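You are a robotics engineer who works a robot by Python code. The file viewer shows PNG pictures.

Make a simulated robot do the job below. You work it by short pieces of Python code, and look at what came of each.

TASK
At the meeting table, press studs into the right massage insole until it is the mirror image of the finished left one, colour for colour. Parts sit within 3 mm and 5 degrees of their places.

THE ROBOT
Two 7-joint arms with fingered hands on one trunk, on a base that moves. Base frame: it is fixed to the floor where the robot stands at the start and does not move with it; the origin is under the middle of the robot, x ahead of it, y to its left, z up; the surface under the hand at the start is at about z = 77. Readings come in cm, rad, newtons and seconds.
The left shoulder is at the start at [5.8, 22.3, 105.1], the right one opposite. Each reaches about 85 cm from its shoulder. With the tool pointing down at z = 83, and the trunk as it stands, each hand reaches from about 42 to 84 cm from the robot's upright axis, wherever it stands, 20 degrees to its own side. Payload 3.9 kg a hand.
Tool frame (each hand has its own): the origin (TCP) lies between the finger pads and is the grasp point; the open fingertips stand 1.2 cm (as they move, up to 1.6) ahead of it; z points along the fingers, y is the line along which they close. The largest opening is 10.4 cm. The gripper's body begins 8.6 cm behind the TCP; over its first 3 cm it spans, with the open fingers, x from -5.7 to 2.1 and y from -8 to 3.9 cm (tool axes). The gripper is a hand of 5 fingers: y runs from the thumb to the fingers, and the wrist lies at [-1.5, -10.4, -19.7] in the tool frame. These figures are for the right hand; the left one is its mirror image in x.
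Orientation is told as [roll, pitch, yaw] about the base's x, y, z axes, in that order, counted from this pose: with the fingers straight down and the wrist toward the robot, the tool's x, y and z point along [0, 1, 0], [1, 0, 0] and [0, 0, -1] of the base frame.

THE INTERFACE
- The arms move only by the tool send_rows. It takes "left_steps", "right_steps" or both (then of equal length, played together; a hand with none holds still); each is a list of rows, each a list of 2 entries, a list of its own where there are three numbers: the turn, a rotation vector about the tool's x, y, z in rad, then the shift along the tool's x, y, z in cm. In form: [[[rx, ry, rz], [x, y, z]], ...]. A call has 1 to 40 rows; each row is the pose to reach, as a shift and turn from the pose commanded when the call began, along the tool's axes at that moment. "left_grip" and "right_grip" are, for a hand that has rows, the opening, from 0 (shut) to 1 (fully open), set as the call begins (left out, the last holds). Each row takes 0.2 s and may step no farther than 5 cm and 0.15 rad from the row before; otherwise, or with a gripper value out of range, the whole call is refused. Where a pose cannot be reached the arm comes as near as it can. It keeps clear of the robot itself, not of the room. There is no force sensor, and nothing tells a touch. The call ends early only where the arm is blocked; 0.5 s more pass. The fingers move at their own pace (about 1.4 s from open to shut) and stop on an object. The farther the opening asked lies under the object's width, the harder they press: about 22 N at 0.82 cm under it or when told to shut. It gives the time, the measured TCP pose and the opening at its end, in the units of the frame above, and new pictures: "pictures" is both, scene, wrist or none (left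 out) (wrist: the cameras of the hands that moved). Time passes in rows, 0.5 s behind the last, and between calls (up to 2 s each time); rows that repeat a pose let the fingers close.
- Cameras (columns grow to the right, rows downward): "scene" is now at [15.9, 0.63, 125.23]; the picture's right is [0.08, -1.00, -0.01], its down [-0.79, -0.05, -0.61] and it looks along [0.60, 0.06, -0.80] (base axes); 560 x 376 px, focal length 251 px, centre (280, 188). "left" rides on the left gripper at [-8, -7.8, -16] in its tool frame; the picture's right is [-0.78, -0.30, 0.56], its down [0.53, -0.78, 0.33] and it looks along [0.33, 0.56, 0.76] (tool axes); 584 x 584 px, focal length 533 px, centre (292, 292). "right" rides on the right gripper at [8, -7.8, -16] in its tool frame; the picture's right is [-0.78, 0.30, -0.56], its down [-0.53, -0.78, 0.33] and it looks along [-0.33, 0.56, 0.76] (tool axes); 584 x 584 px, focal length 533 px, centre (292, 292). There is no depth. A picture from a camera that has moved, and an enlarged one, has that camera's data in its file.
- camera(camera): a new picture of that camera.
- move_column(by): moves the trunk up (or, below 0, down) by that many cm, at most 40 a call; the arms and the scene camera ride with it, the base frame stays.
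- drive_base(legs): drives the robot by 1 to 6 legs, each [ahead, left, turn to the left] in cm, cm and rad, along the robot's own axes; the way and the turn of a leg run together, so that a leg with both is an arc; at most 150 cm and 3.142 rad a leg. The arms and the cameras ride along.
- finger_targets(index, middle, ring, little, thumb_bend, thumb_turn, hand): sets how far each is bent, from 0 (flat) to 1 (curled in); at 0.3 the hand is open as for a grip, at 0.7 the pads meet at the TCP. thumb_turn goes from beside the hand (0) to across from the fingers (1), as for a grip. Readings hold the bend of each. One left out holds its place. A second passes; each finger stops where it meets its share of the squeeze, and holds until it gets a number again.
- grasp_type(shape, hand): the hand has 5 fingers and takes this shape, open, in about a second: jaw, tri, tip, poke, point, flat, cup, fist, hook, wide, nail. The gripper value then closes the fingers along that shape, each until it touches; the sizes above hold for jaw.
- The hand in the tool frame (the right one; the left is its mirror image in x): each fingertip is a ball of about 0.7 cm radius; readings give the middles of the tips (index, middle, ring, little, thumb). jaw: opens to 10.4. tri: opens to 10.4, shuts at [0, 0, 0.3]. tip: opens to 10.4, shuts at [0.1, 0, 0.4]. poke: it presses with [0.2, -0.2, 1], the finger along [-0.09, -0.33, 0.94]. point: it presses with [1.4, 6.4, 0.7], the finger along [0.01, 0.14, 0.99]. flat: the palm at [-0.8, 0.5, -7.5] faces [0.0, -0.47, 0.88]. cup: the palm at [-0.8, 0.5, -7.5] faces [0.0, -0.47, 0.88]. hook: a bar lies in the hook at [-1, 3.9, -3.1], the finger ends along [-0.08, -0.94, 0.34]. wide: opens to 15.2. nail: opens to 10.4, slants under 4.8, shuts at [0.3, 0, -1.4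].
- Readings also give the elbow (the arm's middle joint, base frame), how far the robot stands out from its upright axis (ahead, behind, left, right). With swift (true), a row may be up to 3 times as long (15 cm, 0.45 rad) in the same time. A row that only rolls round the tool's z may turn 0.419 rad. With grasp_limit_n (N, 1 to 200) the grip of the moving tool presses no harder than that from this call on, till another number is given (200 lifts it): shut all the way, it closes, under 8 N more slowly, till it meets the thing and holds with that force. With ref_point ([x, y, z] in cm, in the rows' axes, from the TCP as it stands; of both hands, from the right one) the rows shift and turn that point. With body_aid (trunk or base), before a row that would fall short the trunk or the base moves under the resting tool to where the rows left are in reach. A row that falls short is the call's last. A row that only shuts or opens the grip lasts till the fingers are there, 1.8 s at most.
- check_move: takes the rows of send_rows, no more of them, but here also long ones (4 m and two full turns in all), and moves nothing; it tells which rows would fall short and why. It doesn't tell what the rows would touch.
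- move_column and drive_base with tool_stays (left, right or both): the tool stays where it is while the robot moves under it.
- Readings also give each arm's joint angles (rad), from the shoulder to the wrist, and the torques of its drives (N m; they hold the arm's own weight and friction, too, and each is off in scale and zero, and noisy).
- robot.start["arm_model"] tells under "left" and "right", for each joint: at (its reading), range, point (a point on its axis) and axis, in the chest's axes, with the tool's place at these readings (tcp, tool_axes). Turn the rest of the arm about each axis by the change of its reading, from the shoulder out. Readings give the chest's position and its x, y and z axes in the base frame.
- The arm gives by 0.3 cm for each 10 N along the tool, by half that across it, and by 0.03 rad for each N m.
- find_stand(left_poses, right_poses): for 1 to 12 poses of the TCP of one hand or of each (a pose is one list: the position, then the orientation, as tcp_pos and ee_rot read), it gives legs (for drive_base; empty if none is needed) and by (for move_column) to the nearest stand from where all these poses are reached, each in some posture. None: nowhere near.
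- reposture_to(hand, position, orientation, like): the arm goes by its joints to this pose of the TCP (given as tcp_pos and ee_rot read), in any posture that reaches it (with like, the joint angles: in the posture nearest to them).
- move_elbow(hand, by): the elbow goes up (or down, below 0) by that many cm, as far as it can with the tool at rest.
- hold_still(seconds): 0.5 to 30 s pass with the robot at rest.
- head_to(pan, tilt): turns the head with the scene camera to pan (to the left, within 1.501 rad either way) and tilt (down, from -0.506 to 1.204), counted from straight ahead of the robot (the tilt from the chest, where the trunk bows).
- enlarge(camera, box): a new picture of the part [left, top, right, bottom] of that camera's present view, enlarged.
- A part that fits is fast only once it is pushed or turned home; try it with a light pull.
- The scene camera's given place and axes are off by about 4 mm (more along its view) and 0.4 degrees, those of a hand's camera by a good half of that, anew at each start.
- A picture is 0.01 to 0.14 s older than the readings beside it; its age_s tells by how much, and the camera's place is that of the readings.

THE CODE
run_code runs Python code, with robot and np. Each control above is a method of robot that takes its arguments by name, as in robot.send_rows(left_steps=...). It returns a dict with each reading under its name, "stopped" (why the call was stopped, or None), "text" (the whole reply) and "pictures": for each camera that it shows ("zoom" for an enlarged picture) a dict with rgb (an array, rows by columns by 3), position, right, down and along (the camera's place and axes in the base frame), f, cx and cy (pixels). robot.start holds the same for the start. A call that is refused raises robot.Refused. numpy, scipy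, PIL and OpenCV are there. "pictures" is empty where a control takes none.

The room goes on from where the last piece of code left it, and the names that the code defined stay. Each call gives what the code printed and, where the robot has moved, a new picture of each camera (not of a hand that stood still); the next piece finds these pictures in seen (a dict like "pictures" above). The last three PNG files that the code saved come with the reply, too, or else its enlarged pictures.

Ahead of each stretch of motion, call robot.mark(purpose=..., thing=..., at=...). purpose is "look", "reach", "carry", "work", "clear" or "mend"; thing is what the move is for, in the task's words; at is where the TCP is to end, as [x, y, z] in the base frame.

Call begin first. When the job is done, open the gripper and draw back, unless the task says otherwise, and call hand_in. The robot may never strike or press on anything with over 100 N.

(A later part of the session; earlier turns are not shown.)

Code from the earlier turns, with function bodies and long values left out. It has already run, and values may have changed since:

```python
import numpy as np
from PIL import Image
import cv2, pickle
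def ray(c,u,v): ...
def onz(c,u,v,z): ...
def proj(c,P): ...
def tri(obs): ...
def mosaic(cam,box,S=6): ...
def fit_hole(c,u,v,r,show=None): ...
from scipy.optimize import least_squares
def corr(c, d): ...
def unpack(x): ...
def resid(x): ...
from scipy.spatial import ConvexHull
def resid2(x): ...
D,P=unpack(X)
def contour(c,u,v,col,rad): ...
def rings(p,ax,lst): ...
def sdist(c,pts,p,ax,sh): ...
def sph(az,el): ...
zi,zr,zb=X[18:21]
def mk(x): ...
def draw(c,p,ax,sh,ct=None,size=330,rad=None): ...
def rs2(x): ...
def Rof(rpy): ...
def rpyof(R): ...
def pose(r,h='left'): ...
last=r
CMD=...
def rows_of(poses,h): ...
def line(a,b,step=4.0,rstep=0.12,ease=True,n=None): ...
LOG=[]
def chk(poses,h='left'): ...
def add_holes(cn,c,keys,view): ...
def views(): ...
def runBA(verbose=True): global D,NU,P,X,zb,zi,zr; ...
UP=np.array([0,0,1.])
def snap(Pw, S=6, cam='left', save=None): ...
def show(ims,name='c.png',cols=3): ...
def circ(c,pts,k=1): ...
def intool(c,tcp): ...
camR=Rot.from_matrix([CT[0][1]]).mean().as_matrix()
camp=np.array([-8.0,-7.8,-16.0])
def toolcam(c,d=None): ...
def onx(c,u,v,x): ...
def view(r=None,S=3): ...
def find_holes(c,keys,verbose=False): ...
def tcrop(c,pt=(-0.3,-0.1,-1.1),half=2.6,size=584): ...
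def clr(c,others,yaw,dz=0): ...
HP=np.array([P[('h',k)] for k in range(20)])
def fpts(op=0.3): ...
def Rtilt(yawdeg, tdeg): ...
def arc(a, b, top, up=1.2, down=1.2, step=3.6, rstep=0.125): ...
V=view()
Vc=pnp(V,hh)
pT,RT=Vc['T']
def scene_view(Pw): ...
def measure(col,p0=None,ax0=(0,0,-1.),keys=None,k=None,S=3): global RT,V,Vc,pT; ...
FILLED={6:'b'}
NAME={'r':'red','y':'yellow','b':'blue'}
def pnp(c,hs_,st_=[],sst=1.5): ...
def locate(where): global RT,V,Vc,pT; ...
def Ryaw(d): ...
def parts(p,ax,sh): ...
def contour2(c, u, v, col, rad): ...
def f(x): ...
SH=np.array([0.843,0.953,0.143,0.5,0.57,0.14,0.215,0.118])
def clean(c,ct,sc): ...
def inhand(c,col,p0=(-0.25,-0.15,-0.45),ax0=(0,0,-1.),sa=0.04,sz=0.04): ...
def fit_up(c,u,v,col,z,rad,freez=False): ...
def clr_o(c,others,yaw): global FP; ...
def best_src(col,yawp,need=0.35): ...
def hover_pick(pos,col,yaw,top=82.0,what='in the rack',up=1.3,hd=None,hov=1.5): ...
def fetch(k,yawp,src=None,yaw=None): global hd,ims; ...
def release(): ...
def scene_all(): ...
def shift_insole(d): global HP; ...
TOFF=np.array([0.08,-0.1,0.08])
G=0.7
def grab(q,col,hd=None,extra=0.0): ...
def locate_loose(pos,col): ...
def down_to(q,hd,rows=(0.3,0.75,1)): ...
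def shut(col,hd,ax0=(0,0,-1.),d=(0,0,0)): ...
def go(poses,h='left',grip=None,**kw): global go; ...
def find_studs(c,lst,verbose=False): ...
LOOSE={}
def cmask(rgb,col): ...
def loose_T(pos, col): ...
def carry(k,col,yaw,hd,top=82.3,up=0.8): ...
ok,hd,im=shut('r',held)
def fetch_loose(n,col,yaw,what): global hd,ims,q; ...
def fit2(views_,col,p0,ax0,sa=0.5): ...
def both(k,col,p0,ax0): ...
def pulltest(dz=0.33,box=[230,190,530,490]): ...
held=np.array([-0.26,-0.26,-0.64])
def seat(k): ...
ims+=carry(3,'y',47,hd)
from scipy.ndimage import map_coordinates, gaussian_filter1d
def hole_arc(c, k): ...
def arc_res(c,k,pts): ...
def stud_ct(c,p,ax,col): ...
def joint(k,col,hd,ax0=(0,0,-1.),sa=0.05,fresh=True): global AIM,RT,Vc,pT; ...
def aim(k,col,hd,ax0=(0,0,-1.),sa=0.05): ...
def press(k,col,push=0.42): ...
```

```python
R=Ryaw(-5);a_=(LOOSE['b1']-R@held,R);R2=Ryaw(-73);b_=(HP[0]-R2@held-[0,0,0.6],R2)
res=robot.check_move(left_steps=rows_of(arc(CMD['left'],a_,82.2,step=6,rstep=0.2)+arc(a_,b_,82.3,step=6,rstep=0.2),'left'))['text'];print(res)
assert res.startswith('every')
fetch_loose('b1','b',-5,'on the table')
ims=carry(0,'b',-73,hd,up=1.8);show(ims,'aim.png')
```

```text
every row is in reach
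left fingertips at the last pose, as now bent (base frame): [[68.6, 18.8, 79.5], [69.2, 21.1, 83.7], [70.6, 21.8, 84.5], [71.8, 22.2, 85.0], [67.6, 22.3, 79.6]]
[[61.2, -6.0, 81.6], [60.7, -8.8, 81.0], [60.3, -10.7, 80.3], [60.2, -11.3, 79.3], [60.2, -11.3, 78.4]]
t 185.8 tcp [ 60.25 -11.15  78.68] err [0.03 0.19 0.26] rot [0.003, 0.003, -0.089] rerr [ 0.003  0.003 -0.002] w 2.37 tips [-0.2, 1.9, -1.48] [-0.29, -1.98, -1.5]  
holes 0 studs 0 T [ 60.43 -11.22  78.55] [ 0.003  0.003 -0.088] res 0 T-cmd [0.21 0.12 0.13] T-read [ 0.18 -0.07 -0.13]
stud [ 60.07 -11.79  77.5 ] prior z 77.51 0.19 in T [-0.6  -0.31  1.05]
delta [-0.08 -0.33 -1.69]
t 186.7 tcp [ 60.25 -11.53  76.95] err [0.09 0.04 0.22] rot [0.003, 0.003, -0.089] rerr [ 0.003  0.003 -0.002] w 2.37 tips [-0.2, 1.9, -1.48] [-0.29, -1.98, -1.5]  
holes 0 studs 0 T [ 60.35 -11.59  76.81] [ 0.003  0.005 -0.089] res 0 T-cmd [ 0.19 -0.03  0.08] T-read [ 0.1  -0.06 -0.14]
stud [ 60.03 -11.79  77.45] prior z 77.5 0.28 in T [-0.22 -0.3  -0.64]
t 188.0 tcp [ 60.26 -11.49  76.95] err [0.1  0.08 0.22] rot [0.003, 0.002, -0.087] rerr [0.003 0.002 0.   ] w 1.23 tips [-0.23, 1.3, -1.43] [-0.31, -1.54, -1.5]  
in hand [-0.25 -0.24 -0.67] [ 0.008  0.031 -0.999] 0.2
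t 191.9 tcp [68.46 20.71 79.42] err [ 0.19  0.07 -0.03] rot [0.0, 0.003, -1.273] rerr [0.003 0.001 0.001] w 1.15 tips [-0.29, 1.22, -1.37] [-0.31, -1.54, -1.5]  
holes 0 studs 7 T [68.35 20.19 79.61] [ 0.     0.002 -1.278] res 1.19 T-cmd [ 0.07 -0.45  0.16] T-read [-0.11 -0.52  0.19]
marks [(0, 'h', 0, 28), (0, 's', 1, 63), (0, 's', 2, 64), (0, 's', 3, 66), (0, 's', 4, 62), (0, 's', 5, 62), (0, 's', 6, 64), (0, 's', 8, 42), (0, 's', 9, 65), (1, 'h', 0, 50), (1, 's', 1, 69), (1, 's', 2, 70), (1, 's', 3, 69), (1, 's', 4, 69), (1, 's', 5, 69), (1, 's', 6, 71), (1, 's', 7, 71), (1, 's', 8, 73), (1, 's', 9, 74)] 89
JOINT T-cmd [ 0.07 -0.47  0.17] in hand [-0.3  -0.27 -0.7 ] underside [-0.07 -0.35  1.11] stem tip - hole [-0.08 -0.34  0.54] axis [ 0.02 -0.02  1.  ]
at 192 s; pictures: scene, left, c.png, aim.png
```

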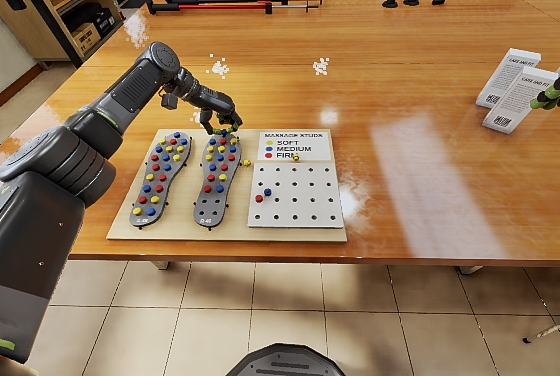

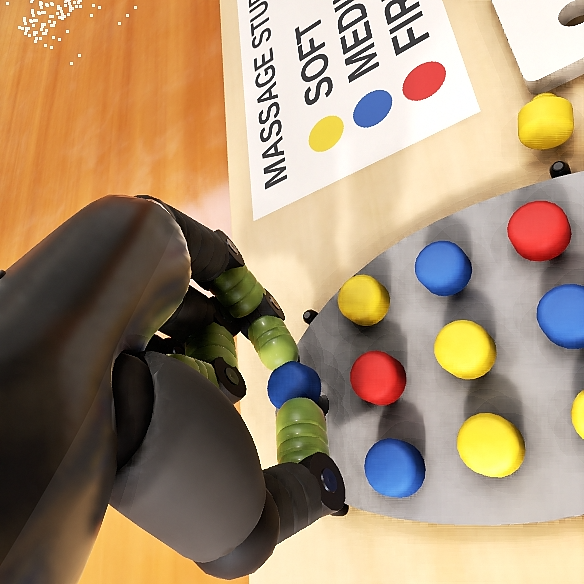

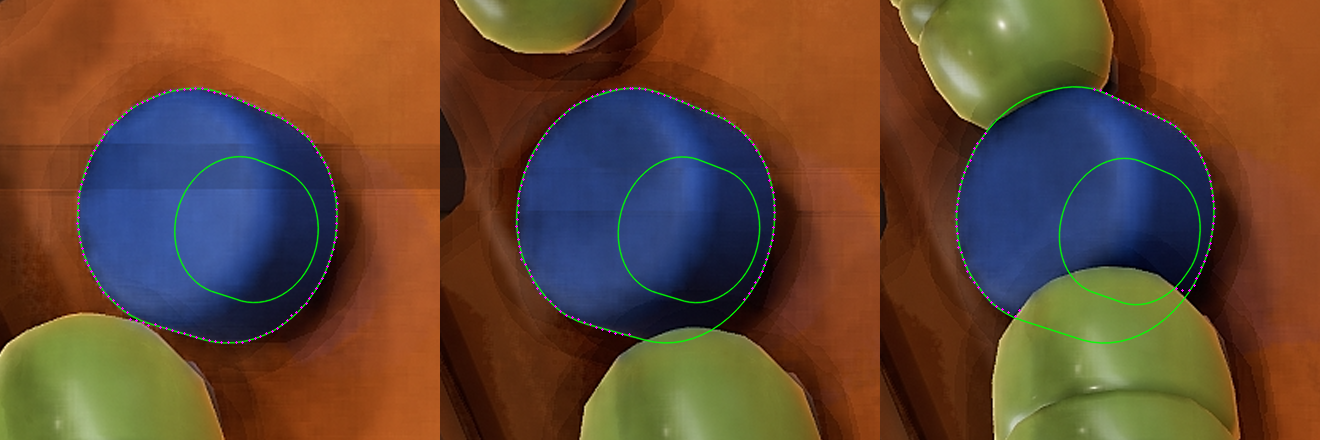

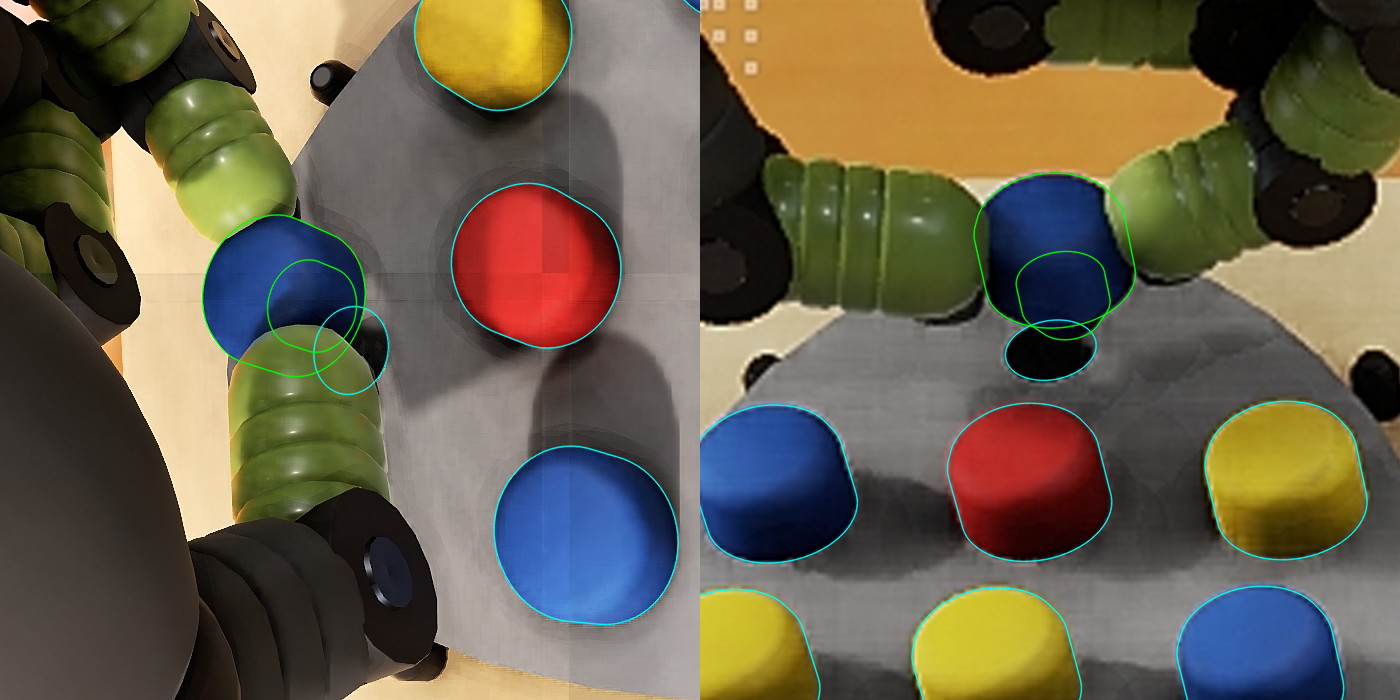

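```python
seat(0)
```

```text
t 192.9 tcp [68.42 20.9  79.1 ] err [0.09 0.03 0.05] rot [0.0, 0.003, -1.273] rerr [0.003 0.001 0.001] w 1.14 tips [-0.29, 1.22, -1.37] [-0.14, -1.5, -1.46]  
holes 0 studs 4 T [68.37 20.42 79.25] [ 1.000e-03  3.000e-03 -1.277e+00] res 1.68 T-cmd [ 0.04 -0.45  0.2 ] T-read [-0.05 -0.48  0.15]
marks [(0, 'h', 0, 17), (0, 's', 1, 63), (0, 's', 2, 65), (0, 's', 3, 67), (0, 's', 4, 63), (0, 's', 5, 63), (0, 's', 6, 64), (0, 's', 8, 45), (0, 's', 9, 66), (1, 'h', 0, 28), (1, 's', 1, 69), (1, 's', 2, 71), (1, 's', 3, 68), (1, 's', 4, 69), (1, 's', 5, 69), (1, 's', 6, 71), (1, 's', 7, 70), (1, 's', 8, 74), (1, 's', 9, 73)] 80
JOINT T-cmd [ 0.04 -0.47  0.23] in hand [-0.26 -0.27 -0.69] underside [-0.   -0.11  0.75] stem tip - hole [-0.02 -0.09  0.18] axis [ 0.02 -0.03  1.  ]
t 194.4 tcp [68.42 20.95 78.33] err [0.08 0.02 0.54] rot [0.002, -0.004, -1.273] rerr [-0.003 -0.003  0.001] w 1.22 tips [-0.3, 1.25, -1.4] [-0.14, -1.5, -1.46]  
dtorque [-5.31 -0.02 -1.68 -0.37 -0.41  0.37 -0.14]
holes 0 studs 2 T [68.4  20.46 78.36] [ 0.002 -0.002 -1.273] res 0.92 T-cmd [ 0.06 -0.47  0.57] T-read [-0.02 -0.49  0.03]
marks [(0, 's', 1, 66), (0, 's', 2, 62), (0, 's', 3, 61), (0, 's', 4, 66), (0, 's', 5, 65), (0, 's', 6, 67), (0, 's', 8, 45), (0, 's', 9, 59), (1, 's', 1, 71), (1, 's', 2, 72), (1, 's', 3, 67), (1, 's', 4, 68), (1, 's', 5, 70), (1, 's', 6, 71), (1, 's', 7, 71), (1, 's', 8, 73), (1, 's', 9, 74)] 74
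JOINT T-cmd [ 0.05 -0.47  0.65] in hand [-0.26 -0.3  -0.77] underside [ 0.01 -0.02 -0.02] stem tip - hole [ 0.01 -0.02 -0.59] axis [-0. -0.  1.]
t 195.3 tcp [68.34 20.85 78.35] err [-0.   -0.08  0.11] rot [0.001, 0.001, -1.273] rerr [ 0.001 -0.001  0.001] w 2.21 tips [-0.26, 1.69, -1.36] [-0.18, -2.02, -1.46]
at 195 s; pictures: scene, left, seat.png
```

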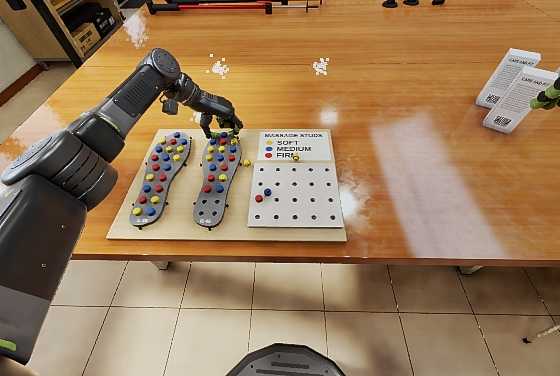

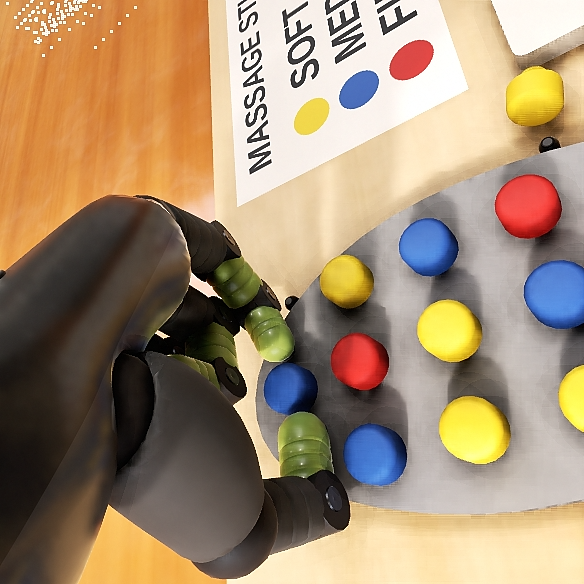

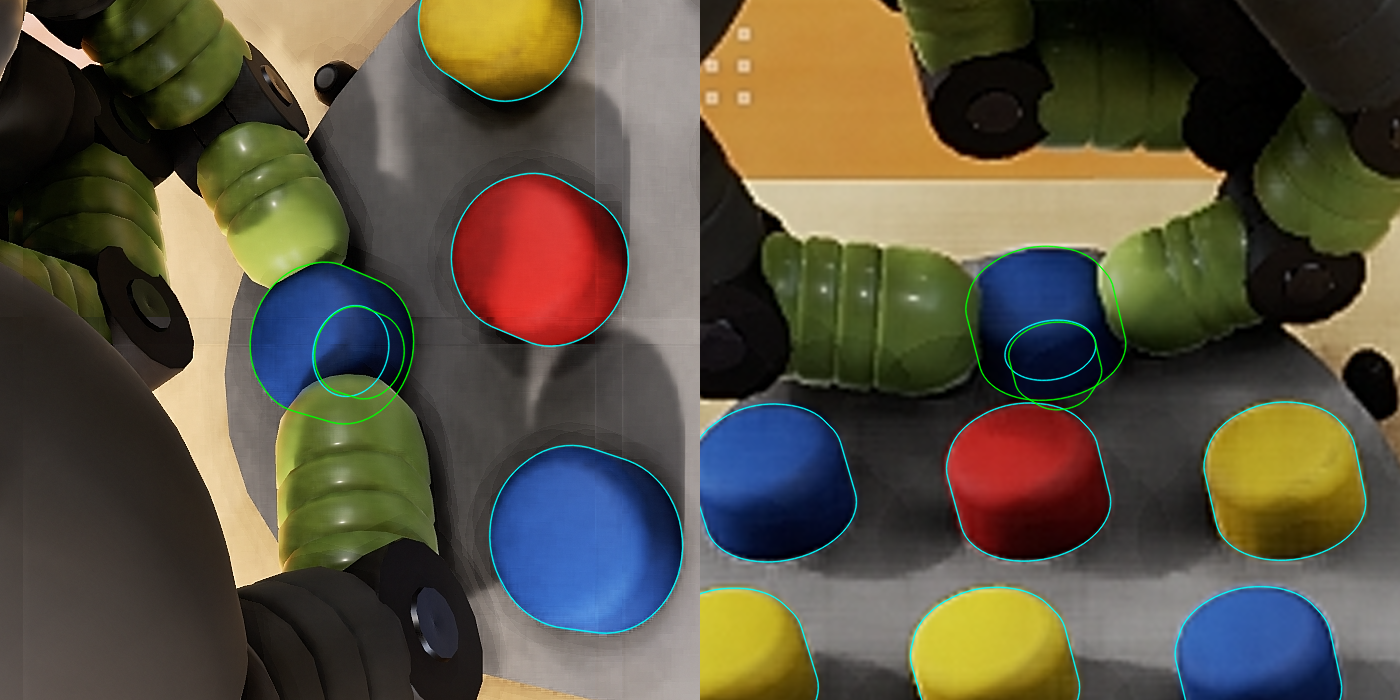

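```python
b,out=scene_all()
for k_,v in out.items():
    if k_[0]=='h' or k_[1] in[(0,0),(3,4)]:print(k_,v.round(2))
sc_=corr(robot.camera(camera='scene')['pictures']['scene'],D['scene'])
print('table edge',[onz(sc_,u,v,77.03).round(1) for u,v in [(60,254),(200,255),(400,258)]],'board front',[onz(b,u,v,zb).round(1) for u,v in [(37,708),(1483,725)]])
PT=np.array([-0.27,-0.25,-1.45])
LY={1:(np.array([58.36,12.66,zb+.843]),1.372),2:(np.array([60.85,0.9,zb+.843]),0.085)}
def lie_pose(p,az,t,dz=0,s=0.45):
    R=Rtilt(np.degrees(az)-90,t);return p+s*sph(az,0)-R@PT+[0,0,dz],R
a_=lie_pose(*LY[1],-13,1.3)
R=Rtilt(-87,65);b_=(HP[16]+[0,0,1.3]-R@PT,R)
path=arc(CMD['left'],a_,82.4,step=6,rstep=0.25)+arc(a_,b_,83,step=6,rstep=0.25);print(len(path));chk(path)
print('camera',(b_[0]+R@camp).round(1),'wrist',(b_[0]+R@[1.5,-10.4,-19.7]).round(1))
for t in (-15,-18,-21):print(t);chk([lie_pose(*LY[2],t)])
Image.fromarray(b['rgb']).save('S1.png')
```

```text
('h', 16) [-0.07  0.05]
('h', 17) [-0.05  0.06]
('h', 18) [-0.07  0.04]
('h', 19) [-0.05  0.04]
('r', (0, 0)) [-0.02 -0.01]
('r', (3, 4)) [ 0.   -0.02]
table edge [array([33.1, 48.3, 77. ]), array([34.6, 19.4, 77. ]), array([ 36.4, -20.4,  77. ])] board front [array([36.6, 39.5, 78.2]), array([ 38.9, -10.1,  78.2])]
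22
every row is in reach
left fingertips at the last pose, as now bent (base frame): [[46.4, 18.9, 80.5], [42.9, 20.8, 83.3], [42.9, 21.0, 85.1], [42.9, 21.1, 86.4], [46.1, 22.6, 80.6]]
camera [29.4 27.5 79.7] wrist [29.9 30.1 89.8]
-15
every row is in reach
left fingertips at the last pose, as now bent (base frame): [[61.4, -1.0, 79.2], [63.4, 1.2, 82.9], [65.2, 1.6, 83.3], [66.5, 1.8, 83.4], [61.3, 2.7, 79.2]]
-18
left hand would fall short: row 1 (row 1: joint 4 at its end (1 is at the shoulder); short by 1.1 cm and 0.017 rad; the last pose is in reach with the trunk moved by -10.0 cm; with body_aid the robot looks for a place from which the rows are in reach)
left fingertips at the last pose, as now bent (base frame): [[61.4, -1.0, 79.2], [63.6, 1.2, 82.8], [65.4, 1.6, 83.1], [66.7, 1.8, 83.2], [61.3, 2.7, 79.2]]
-21
left hand would fall short: row 1 (row 1: joint 4 at its end (1 is at the shoulder); short by 4.5 cm and 0.087 rad; the last pose is in reach with the trunk moved by -15.0 cm; with body_aid the robot looks for a place from which the rows are in reach)
left fingertips at the last pose, as now bent (base frame): [[61.4, -1.0, 79.2], [63.8, 1.2, 82.7], [65.6, 1.6, 82.8], [66.9, 1.8, 82.9], [61.3, 2.7, 79.2]]
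at 195 s; pictures: scene, S1.png
```

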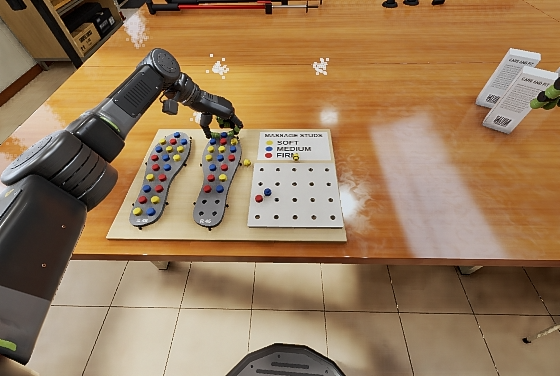

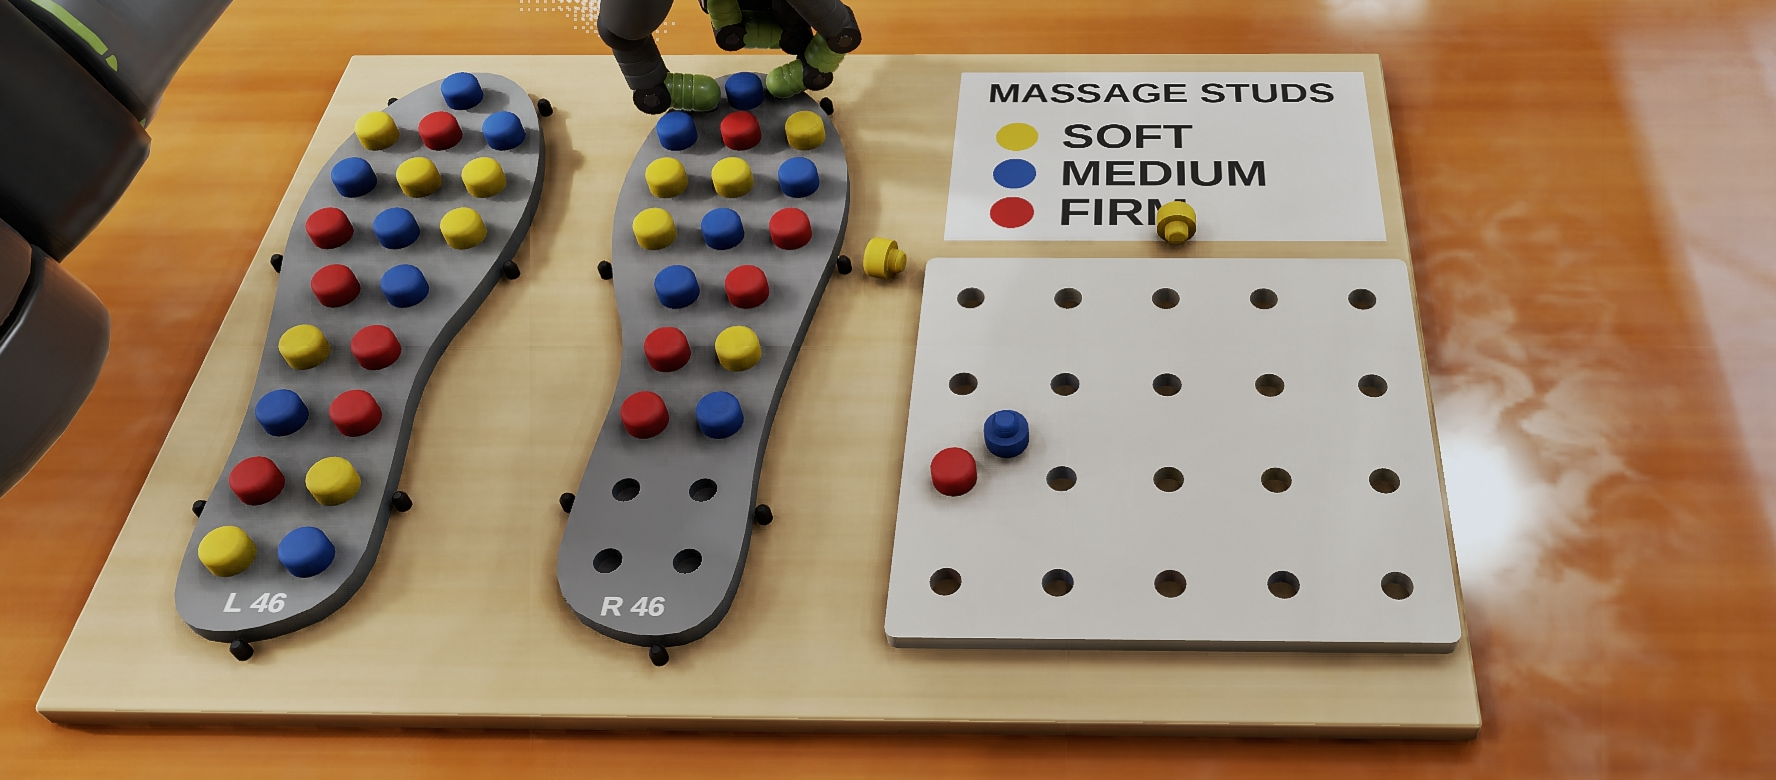

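```python
shift_insole([-0.045,0.07])
def fit_lie(p0,az0,col,z=None):
    locate('rack');z=p0[2] if z is None else z
    A6=snap(p0+0.2*sph(az0,0),S=6);A6.update({k_:Vc[k_] for k_ in ('position','right','down','along')})
    sc=A6['f']/np.dot(p0-A6['position'],A6['along'])
    ct=clean(A6,contour2(A6,*proj(A6,p0+0.3*sph(az0,0)),col,1.7*sc),sc)
    f=lambda x:sdist(A6,ct,np.r_[x[:2],z],sph(x[2],0),SH)
    s=least_squares(f,np.r_[p0[:2],az0],loss='soft_l1',f_scale=2);s=least_squares(f,s.x,loss='cauchy',f_scale=1)
    p=np.r_[s.x[:2],z];az=s.x[2];pin=RT.T@(p+0.45*sph(az,0)-pT)
    print('lying',p.round(2),'az',round(np.degrees(az),1),'res',np.median(abs(s.fun)).round(2),'pinch point in T',pin.round(2),'axis in T',(RT.T@sph(az,0)).round(2))
    return p,az,draw(A6,p,sph(az,0),SH,ct,size=584,rad=1.8*sc)
tp,R=lie_pose(*LY[1],-13)
robot.mark(purpose='reach',thing='yellow stud lying beside the insole',at=tp.round(1).tolist())
path=arc(CMD['left'],(tp+[0,0,1.7]-TOFF,R),82.2,up=1.4,down=1.2);print([p.round(1).tolist() for p,_ in path])
r=go(path)
p,az,im=fit_lie(*LY[1],'y');B=scene_view(p);show([im,B['rgb']])
```

```text
[[68.3, 20.9, 79.6], [68.2, 20.8, 80.3], [67.8, 20.5, 80.9], [67.2, 20.0, 81.3], [66.4, 19.4, 81.7], [65.5, 18.6, 82.0], [64.5, 17.8, 82.1], [63.5, 17.0, 82.2], [62.4, 16.2, 82.2], [61.4, 15.4, 82.1], [60.5, 14.6, 81.9], [59.8, 14.0, 81.6], [59.1, 13.5, 81.3], [58.7, 13.2, 80.9], [58.6, 13.1, 80.4], [58.6, 13.1, 79.2]]
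t 199.1 tcp [58.49 13.14 79.48] err [-0.11  0.05  0.24] rot [-0.226, -0.001, -0.202] rerr [ 0.001 -0.001 -0.003] w 2.4 tips [-0.15, 1.98, -1.29] [-0.18, -2.02, -1.46]  
holes 3 studs 0 T [58.71 12.98 79.34] [-0.225 -0.001 -0.2  ] res 0.13 T-cmd [ 0.11 -0.11  0.11] T-read [ 0.22 -0.16 -0.14]
lying [58.35 12.75 79.09] az 77.9 res 0.94 pinch point in T [ 0.2  -0.3   0.21] axis in T [ 0.97  0.01 -0.22]
at 199 s; pictures: scene, left, c.png
```

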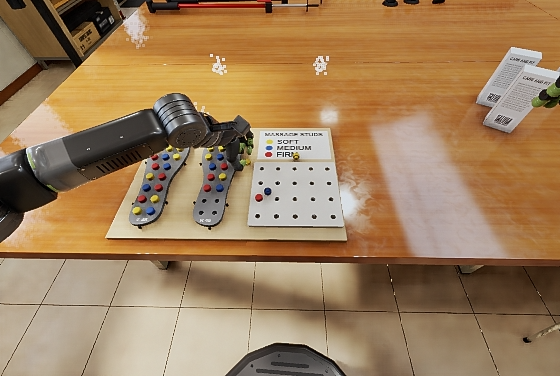

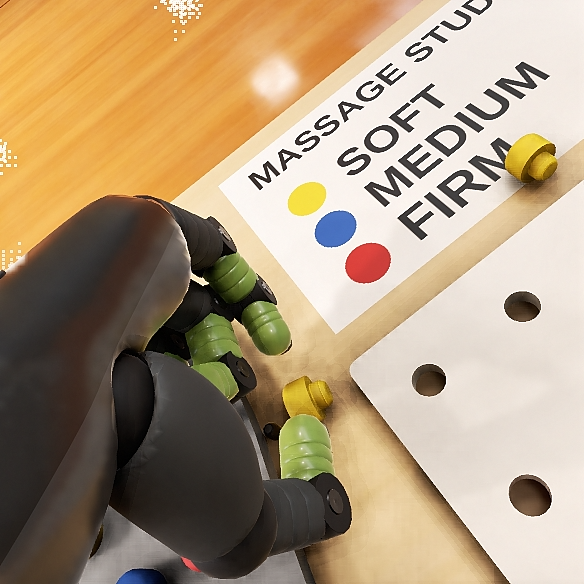

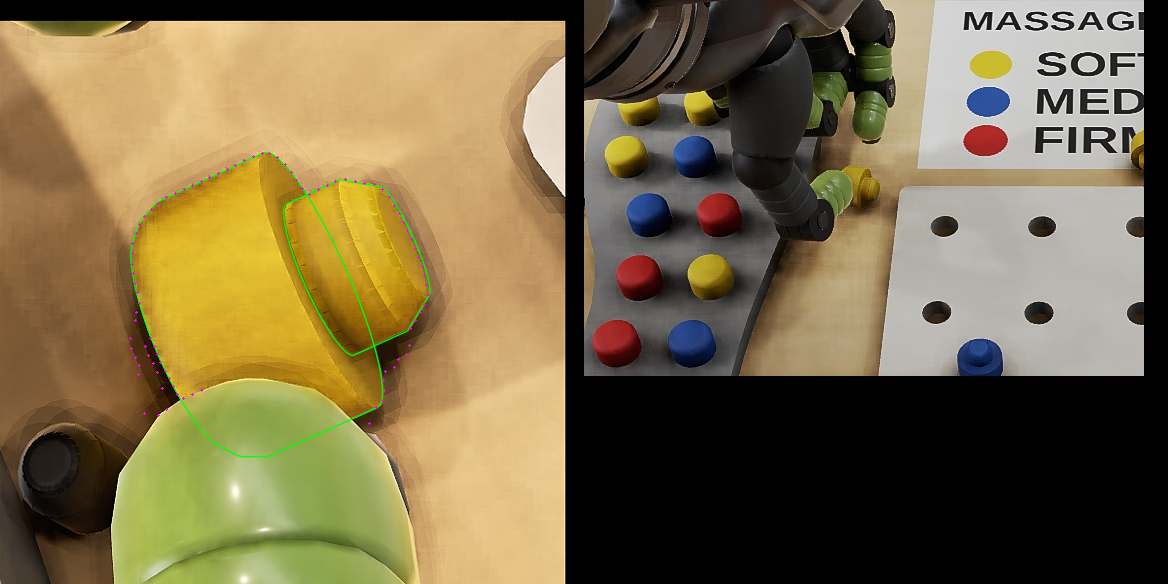

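```python
down_to(p+0.45*sph(az,0),PT);print(last['left_joint torques'])
p,az,im=fit_lie(p,az,'y');B=scene_view(p);show([im,B['rgb']])
```

```text
delta [-0.02  0.1  -1.73]
t 200.7 tcp [58.74 13.21 77.69] err [0.16 0.05 0.18] rot [-0.224, -0.002, -0.2] rerr [ 0.002 -0.003 -0.001] w 2.4 tips [-0.15, 1.98, -1.29] [-0.18, -2.02, -1.46]  
[12.65, 2.39, 4.9, 0.83, -0.34, 0.45, 0.24]
holes 3 studs 0 T [58.89 13.09 77.75] [-0.223 -0.003 -0.201] res 0.24 T-cmd [ 0.31 -0.07  0.24] T-read [ 0.15 -0.12  0.06]
lying [58.35 12.74 79.09] az 78.0 res 0.61 pinch point in T [-0.29 -0.45 -1.31] axis in T [ 0.98  0.01 -0.22]
at 201 s; pictures: scene, left, c.png
```

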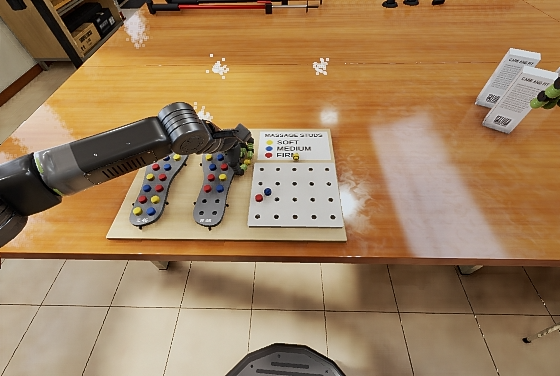

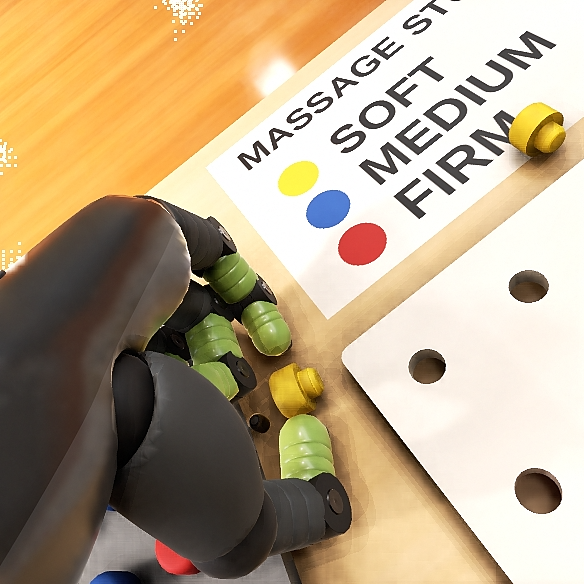

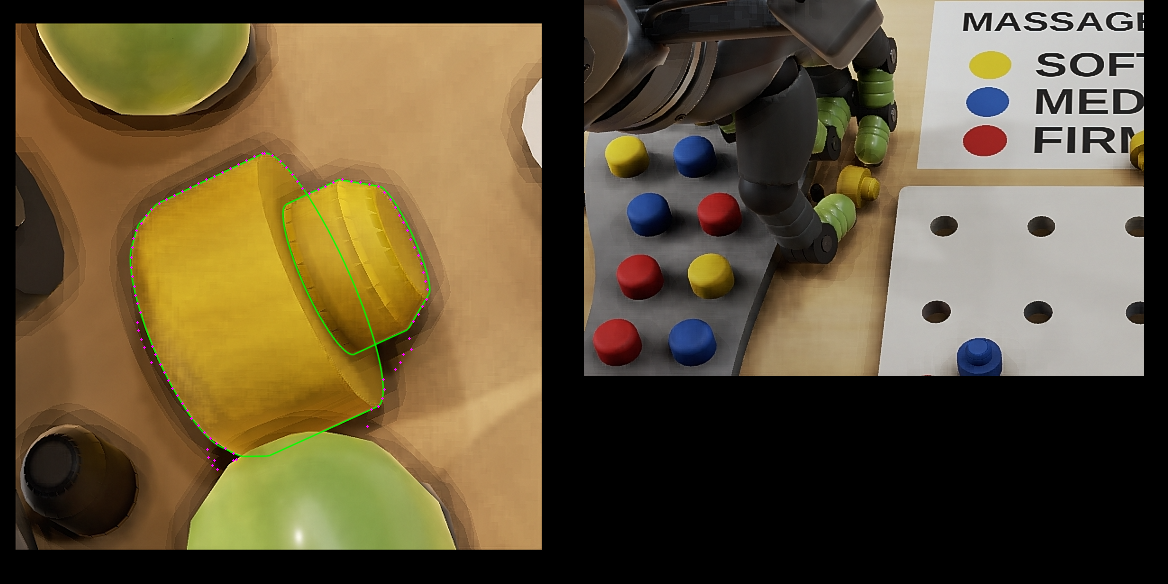

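```python
for t in LOG[-2:]:
    print([l for l in t.split('\n') if l.startswith(('left_joint','left_fingertips','left_bend'))])
pp,RR_=pose(last);print([(pp+RR_@np.array(f)).round(2) for f in last['left_fingertips']],HP[9],HP[6])
B=scene_view(p);show([cv2.resize(B['rgb'][80:280,130:330],None,fx=4,fy=4,interpolation=cv2.INTER_CUBIC)])
```

```text
['left_bend: [0.71, 0.93, 0.95, 0.96, 0.5, 1.0]', 'left_fingertips: [[-0.15, 1.98, -1.29], [0.79, -0.41, -4.68], [2.49, -0.75, -5.55], [3.57, -0.84, -6.22], [-0.18, -2.02, -1.46]]', 'left_joint angles: [1.464, 0.782, -1.4, 1.728, 1.042, -0.967, 0.908]', 'left_joint torques: [14.17, 2.11, 5.5, 1.64, -0.39, 1.11, 0.13]']
['left_bend: [0.71, 0.93, 0.95, 0.96, 0.5, 1.0]', 'left_fingertips: [[-0.15, 1.98, -1.29], [0.79, -0.41, -4.68], [2.49, -0.75, -5.55], [3.57, -0.84, -6.22], [-0.18, -2.02, -1.46]]', 'left_joint angles: [1.445, 0.777, -1.428, 1.705, 1.019, -0.927, 0.909]', 'left_joint torques: [12.65, 2.39, 4.9, 0.83, -0.34, 0.45, 0.24]']
[array([60.71, 12.95, 78.99]), array([58.69, 15.07, 82.08]), array([58.72, 16.95, 82.55]), array([58.87, 18.14, 82.96]), array([56.79, 13.76, 79.15])] [59.3964326  17.05673964 79.22072027] [62.47966583 17.26351438 79.22072027]
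at 201 s; pictures: c.png
```

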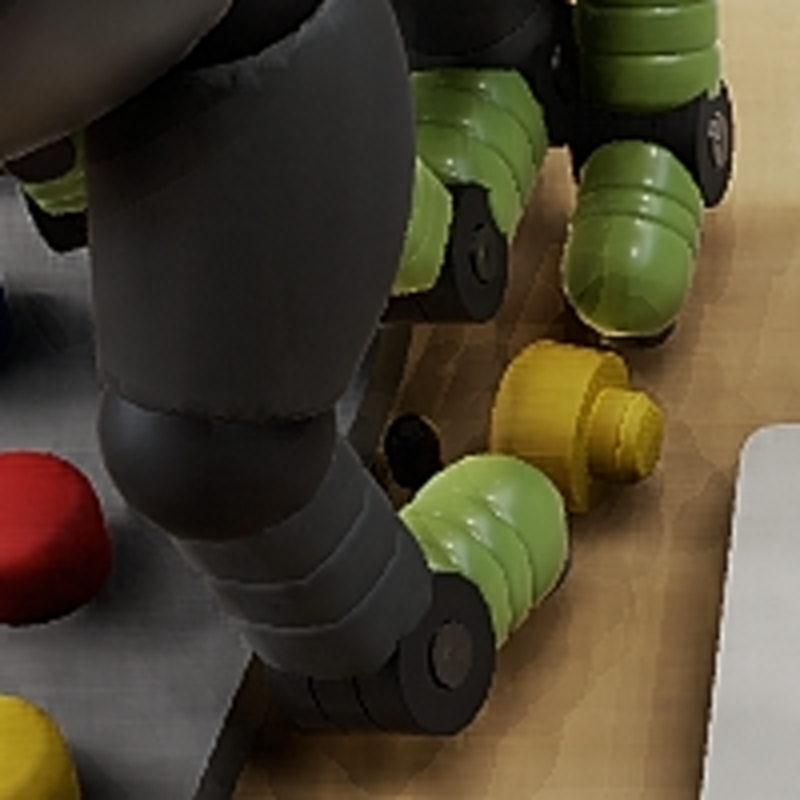

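```python
r=go([CMD['left']],grip=0.0,grasp_limit_n=5);print(r['left_joint torques'])
axT=RT.T@sph(az,0);axT[1]=0;axT/=np.linalg.norm(axT)
def handpose(col,p0,ax0,sa=0.15):
    c=robot.camera(camera='left')['pictures']['left'];uv=proj(toolcam(c),p0+0.2*ax0);w=584/6
    z=robot.enlarge(camera='left',box=[float(uv[0]-w/2),float(uv[1]-w/2),float(uv[0]+w/2),float(uv[1]+w/2)])['pictures']['zoom']
    p_,ax_,e,im=inhand(z,col,p0,ax0,sa=sa,sz=0.08)
    print('in hand',p_.round(2),ax_.round(3),'pinch',(p_+0.45*ax_).round(2),'angle',round(np.degrees(np.arctan2(ax_[0],-ax_[2])),1),round(e,2));return p_,ax_,im
p_,ax_,im=handpose('y',PT-0.45*axT+[0,0,0.05],axT);B=scene_view(p);show([im,B['rgb']])
```

```text
t 202.1 tcp [58.67 13.21 77.56] err [0.09 0.05 0.05] rot [-0.226, -0.001, -0.2] rerr [ 0.001 -0.001 -0.001] w 1.24 tips [-0.29, 1.17, -1.46] [-0.29, -1.52, -1.61]  
[13.39, 2.38, 5.49, 0.94, -0.25, 0.78, 0.12]
in hand [-0.79 -0.27 -1.28] [ 0.973  0.06  -0.223] pinch [-0.35 -0.25 -1.38] angle 77.1 1.3
at 202 s; pictures: scene, left, c.png
```

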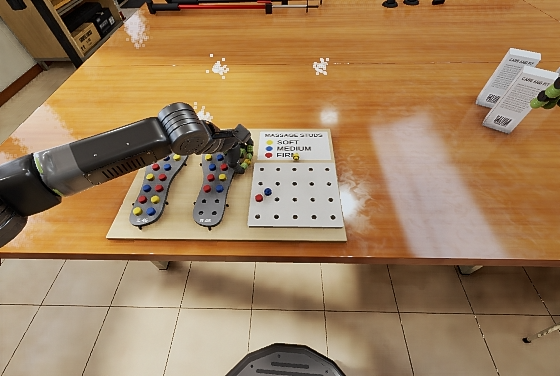

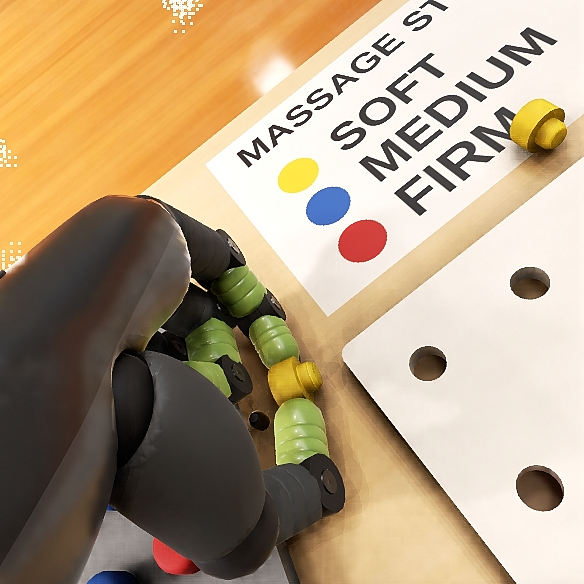

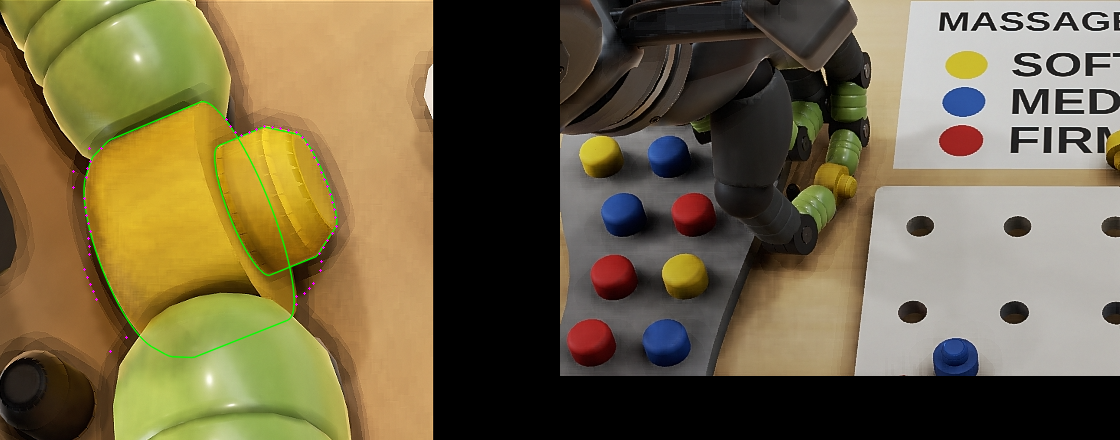

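```python
def tilt_carry(k,col,p_,ax_,yaw,t,hov=0.8,top=83.3):
    R=Rtilt(yaw,t);tipT=p_-0.57*ax_;tcp=HP[k]-R@tipT
    robot.mark(purpose='carry',thing=NAME[col]+' stud, turned upright, to its hole in the right insole',at=(tcp-[0,0,0.2]).round(1).tolist())
    p0,R0_=CMD['left'];lift=[(p0+[0,0,0.6],R0_),(p0+[0,0,1.5],R0_)]
    path=lift+arc(lift[-1],(tcp+[0,0,hov]-[0.05,-0.1,0.1],R),top=top,up=1.2,down=1.0)
    cams=np.array([p+R_@camp for p,R_ in path]);print('axis',(R@ax_).round(2),'rows',len(path),'camera',cams[-6:].round(1).tolist())
    assert np.all((cams[:,0]<31.5)|(cams[:,2]>84))
    res=robot.check_move(left_steps=rows_of(path,'left'))['text'];assert res.startswith('every'),res
    r=go(path);print(r['left_elbow'],r['left_joint angles'])
tilt_carry(16,'y',p_,ax_,-87,65)
V=view();B=scene_view(HP[16]);Image.fromarray(V['rgb']).save('v.png');show([B['rgb']])
```

```text
axis [ 0.21 -0.05  0.98] rows 26 camera [[29.8, 25.2, 83.5], [29.6, 26.2, 82.7], [29.5, 27.0, 82.0], [29.5, 27.5, 81.5], [29.5, 27.6, 81.2], [29.5, 27.6, 80.2]]
t 208.5 tcp [47.69 20.91 80.7 ] err [-0.03  0.13  0.05] rot [1.138, -0.002, -1.515] rerr [-0.002 -0.004  0.003] w 1.15 tips [-0.28, 1.14, -1.32] [-0.3, -1.47, -1.53]  
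[13.52, 53.92, 100.24] [1.182, 1.354, -1.56, 2.306, -0.305, -0.367, 0.239]
at 209 s; pictures: scene, left, v.png, c.png
```

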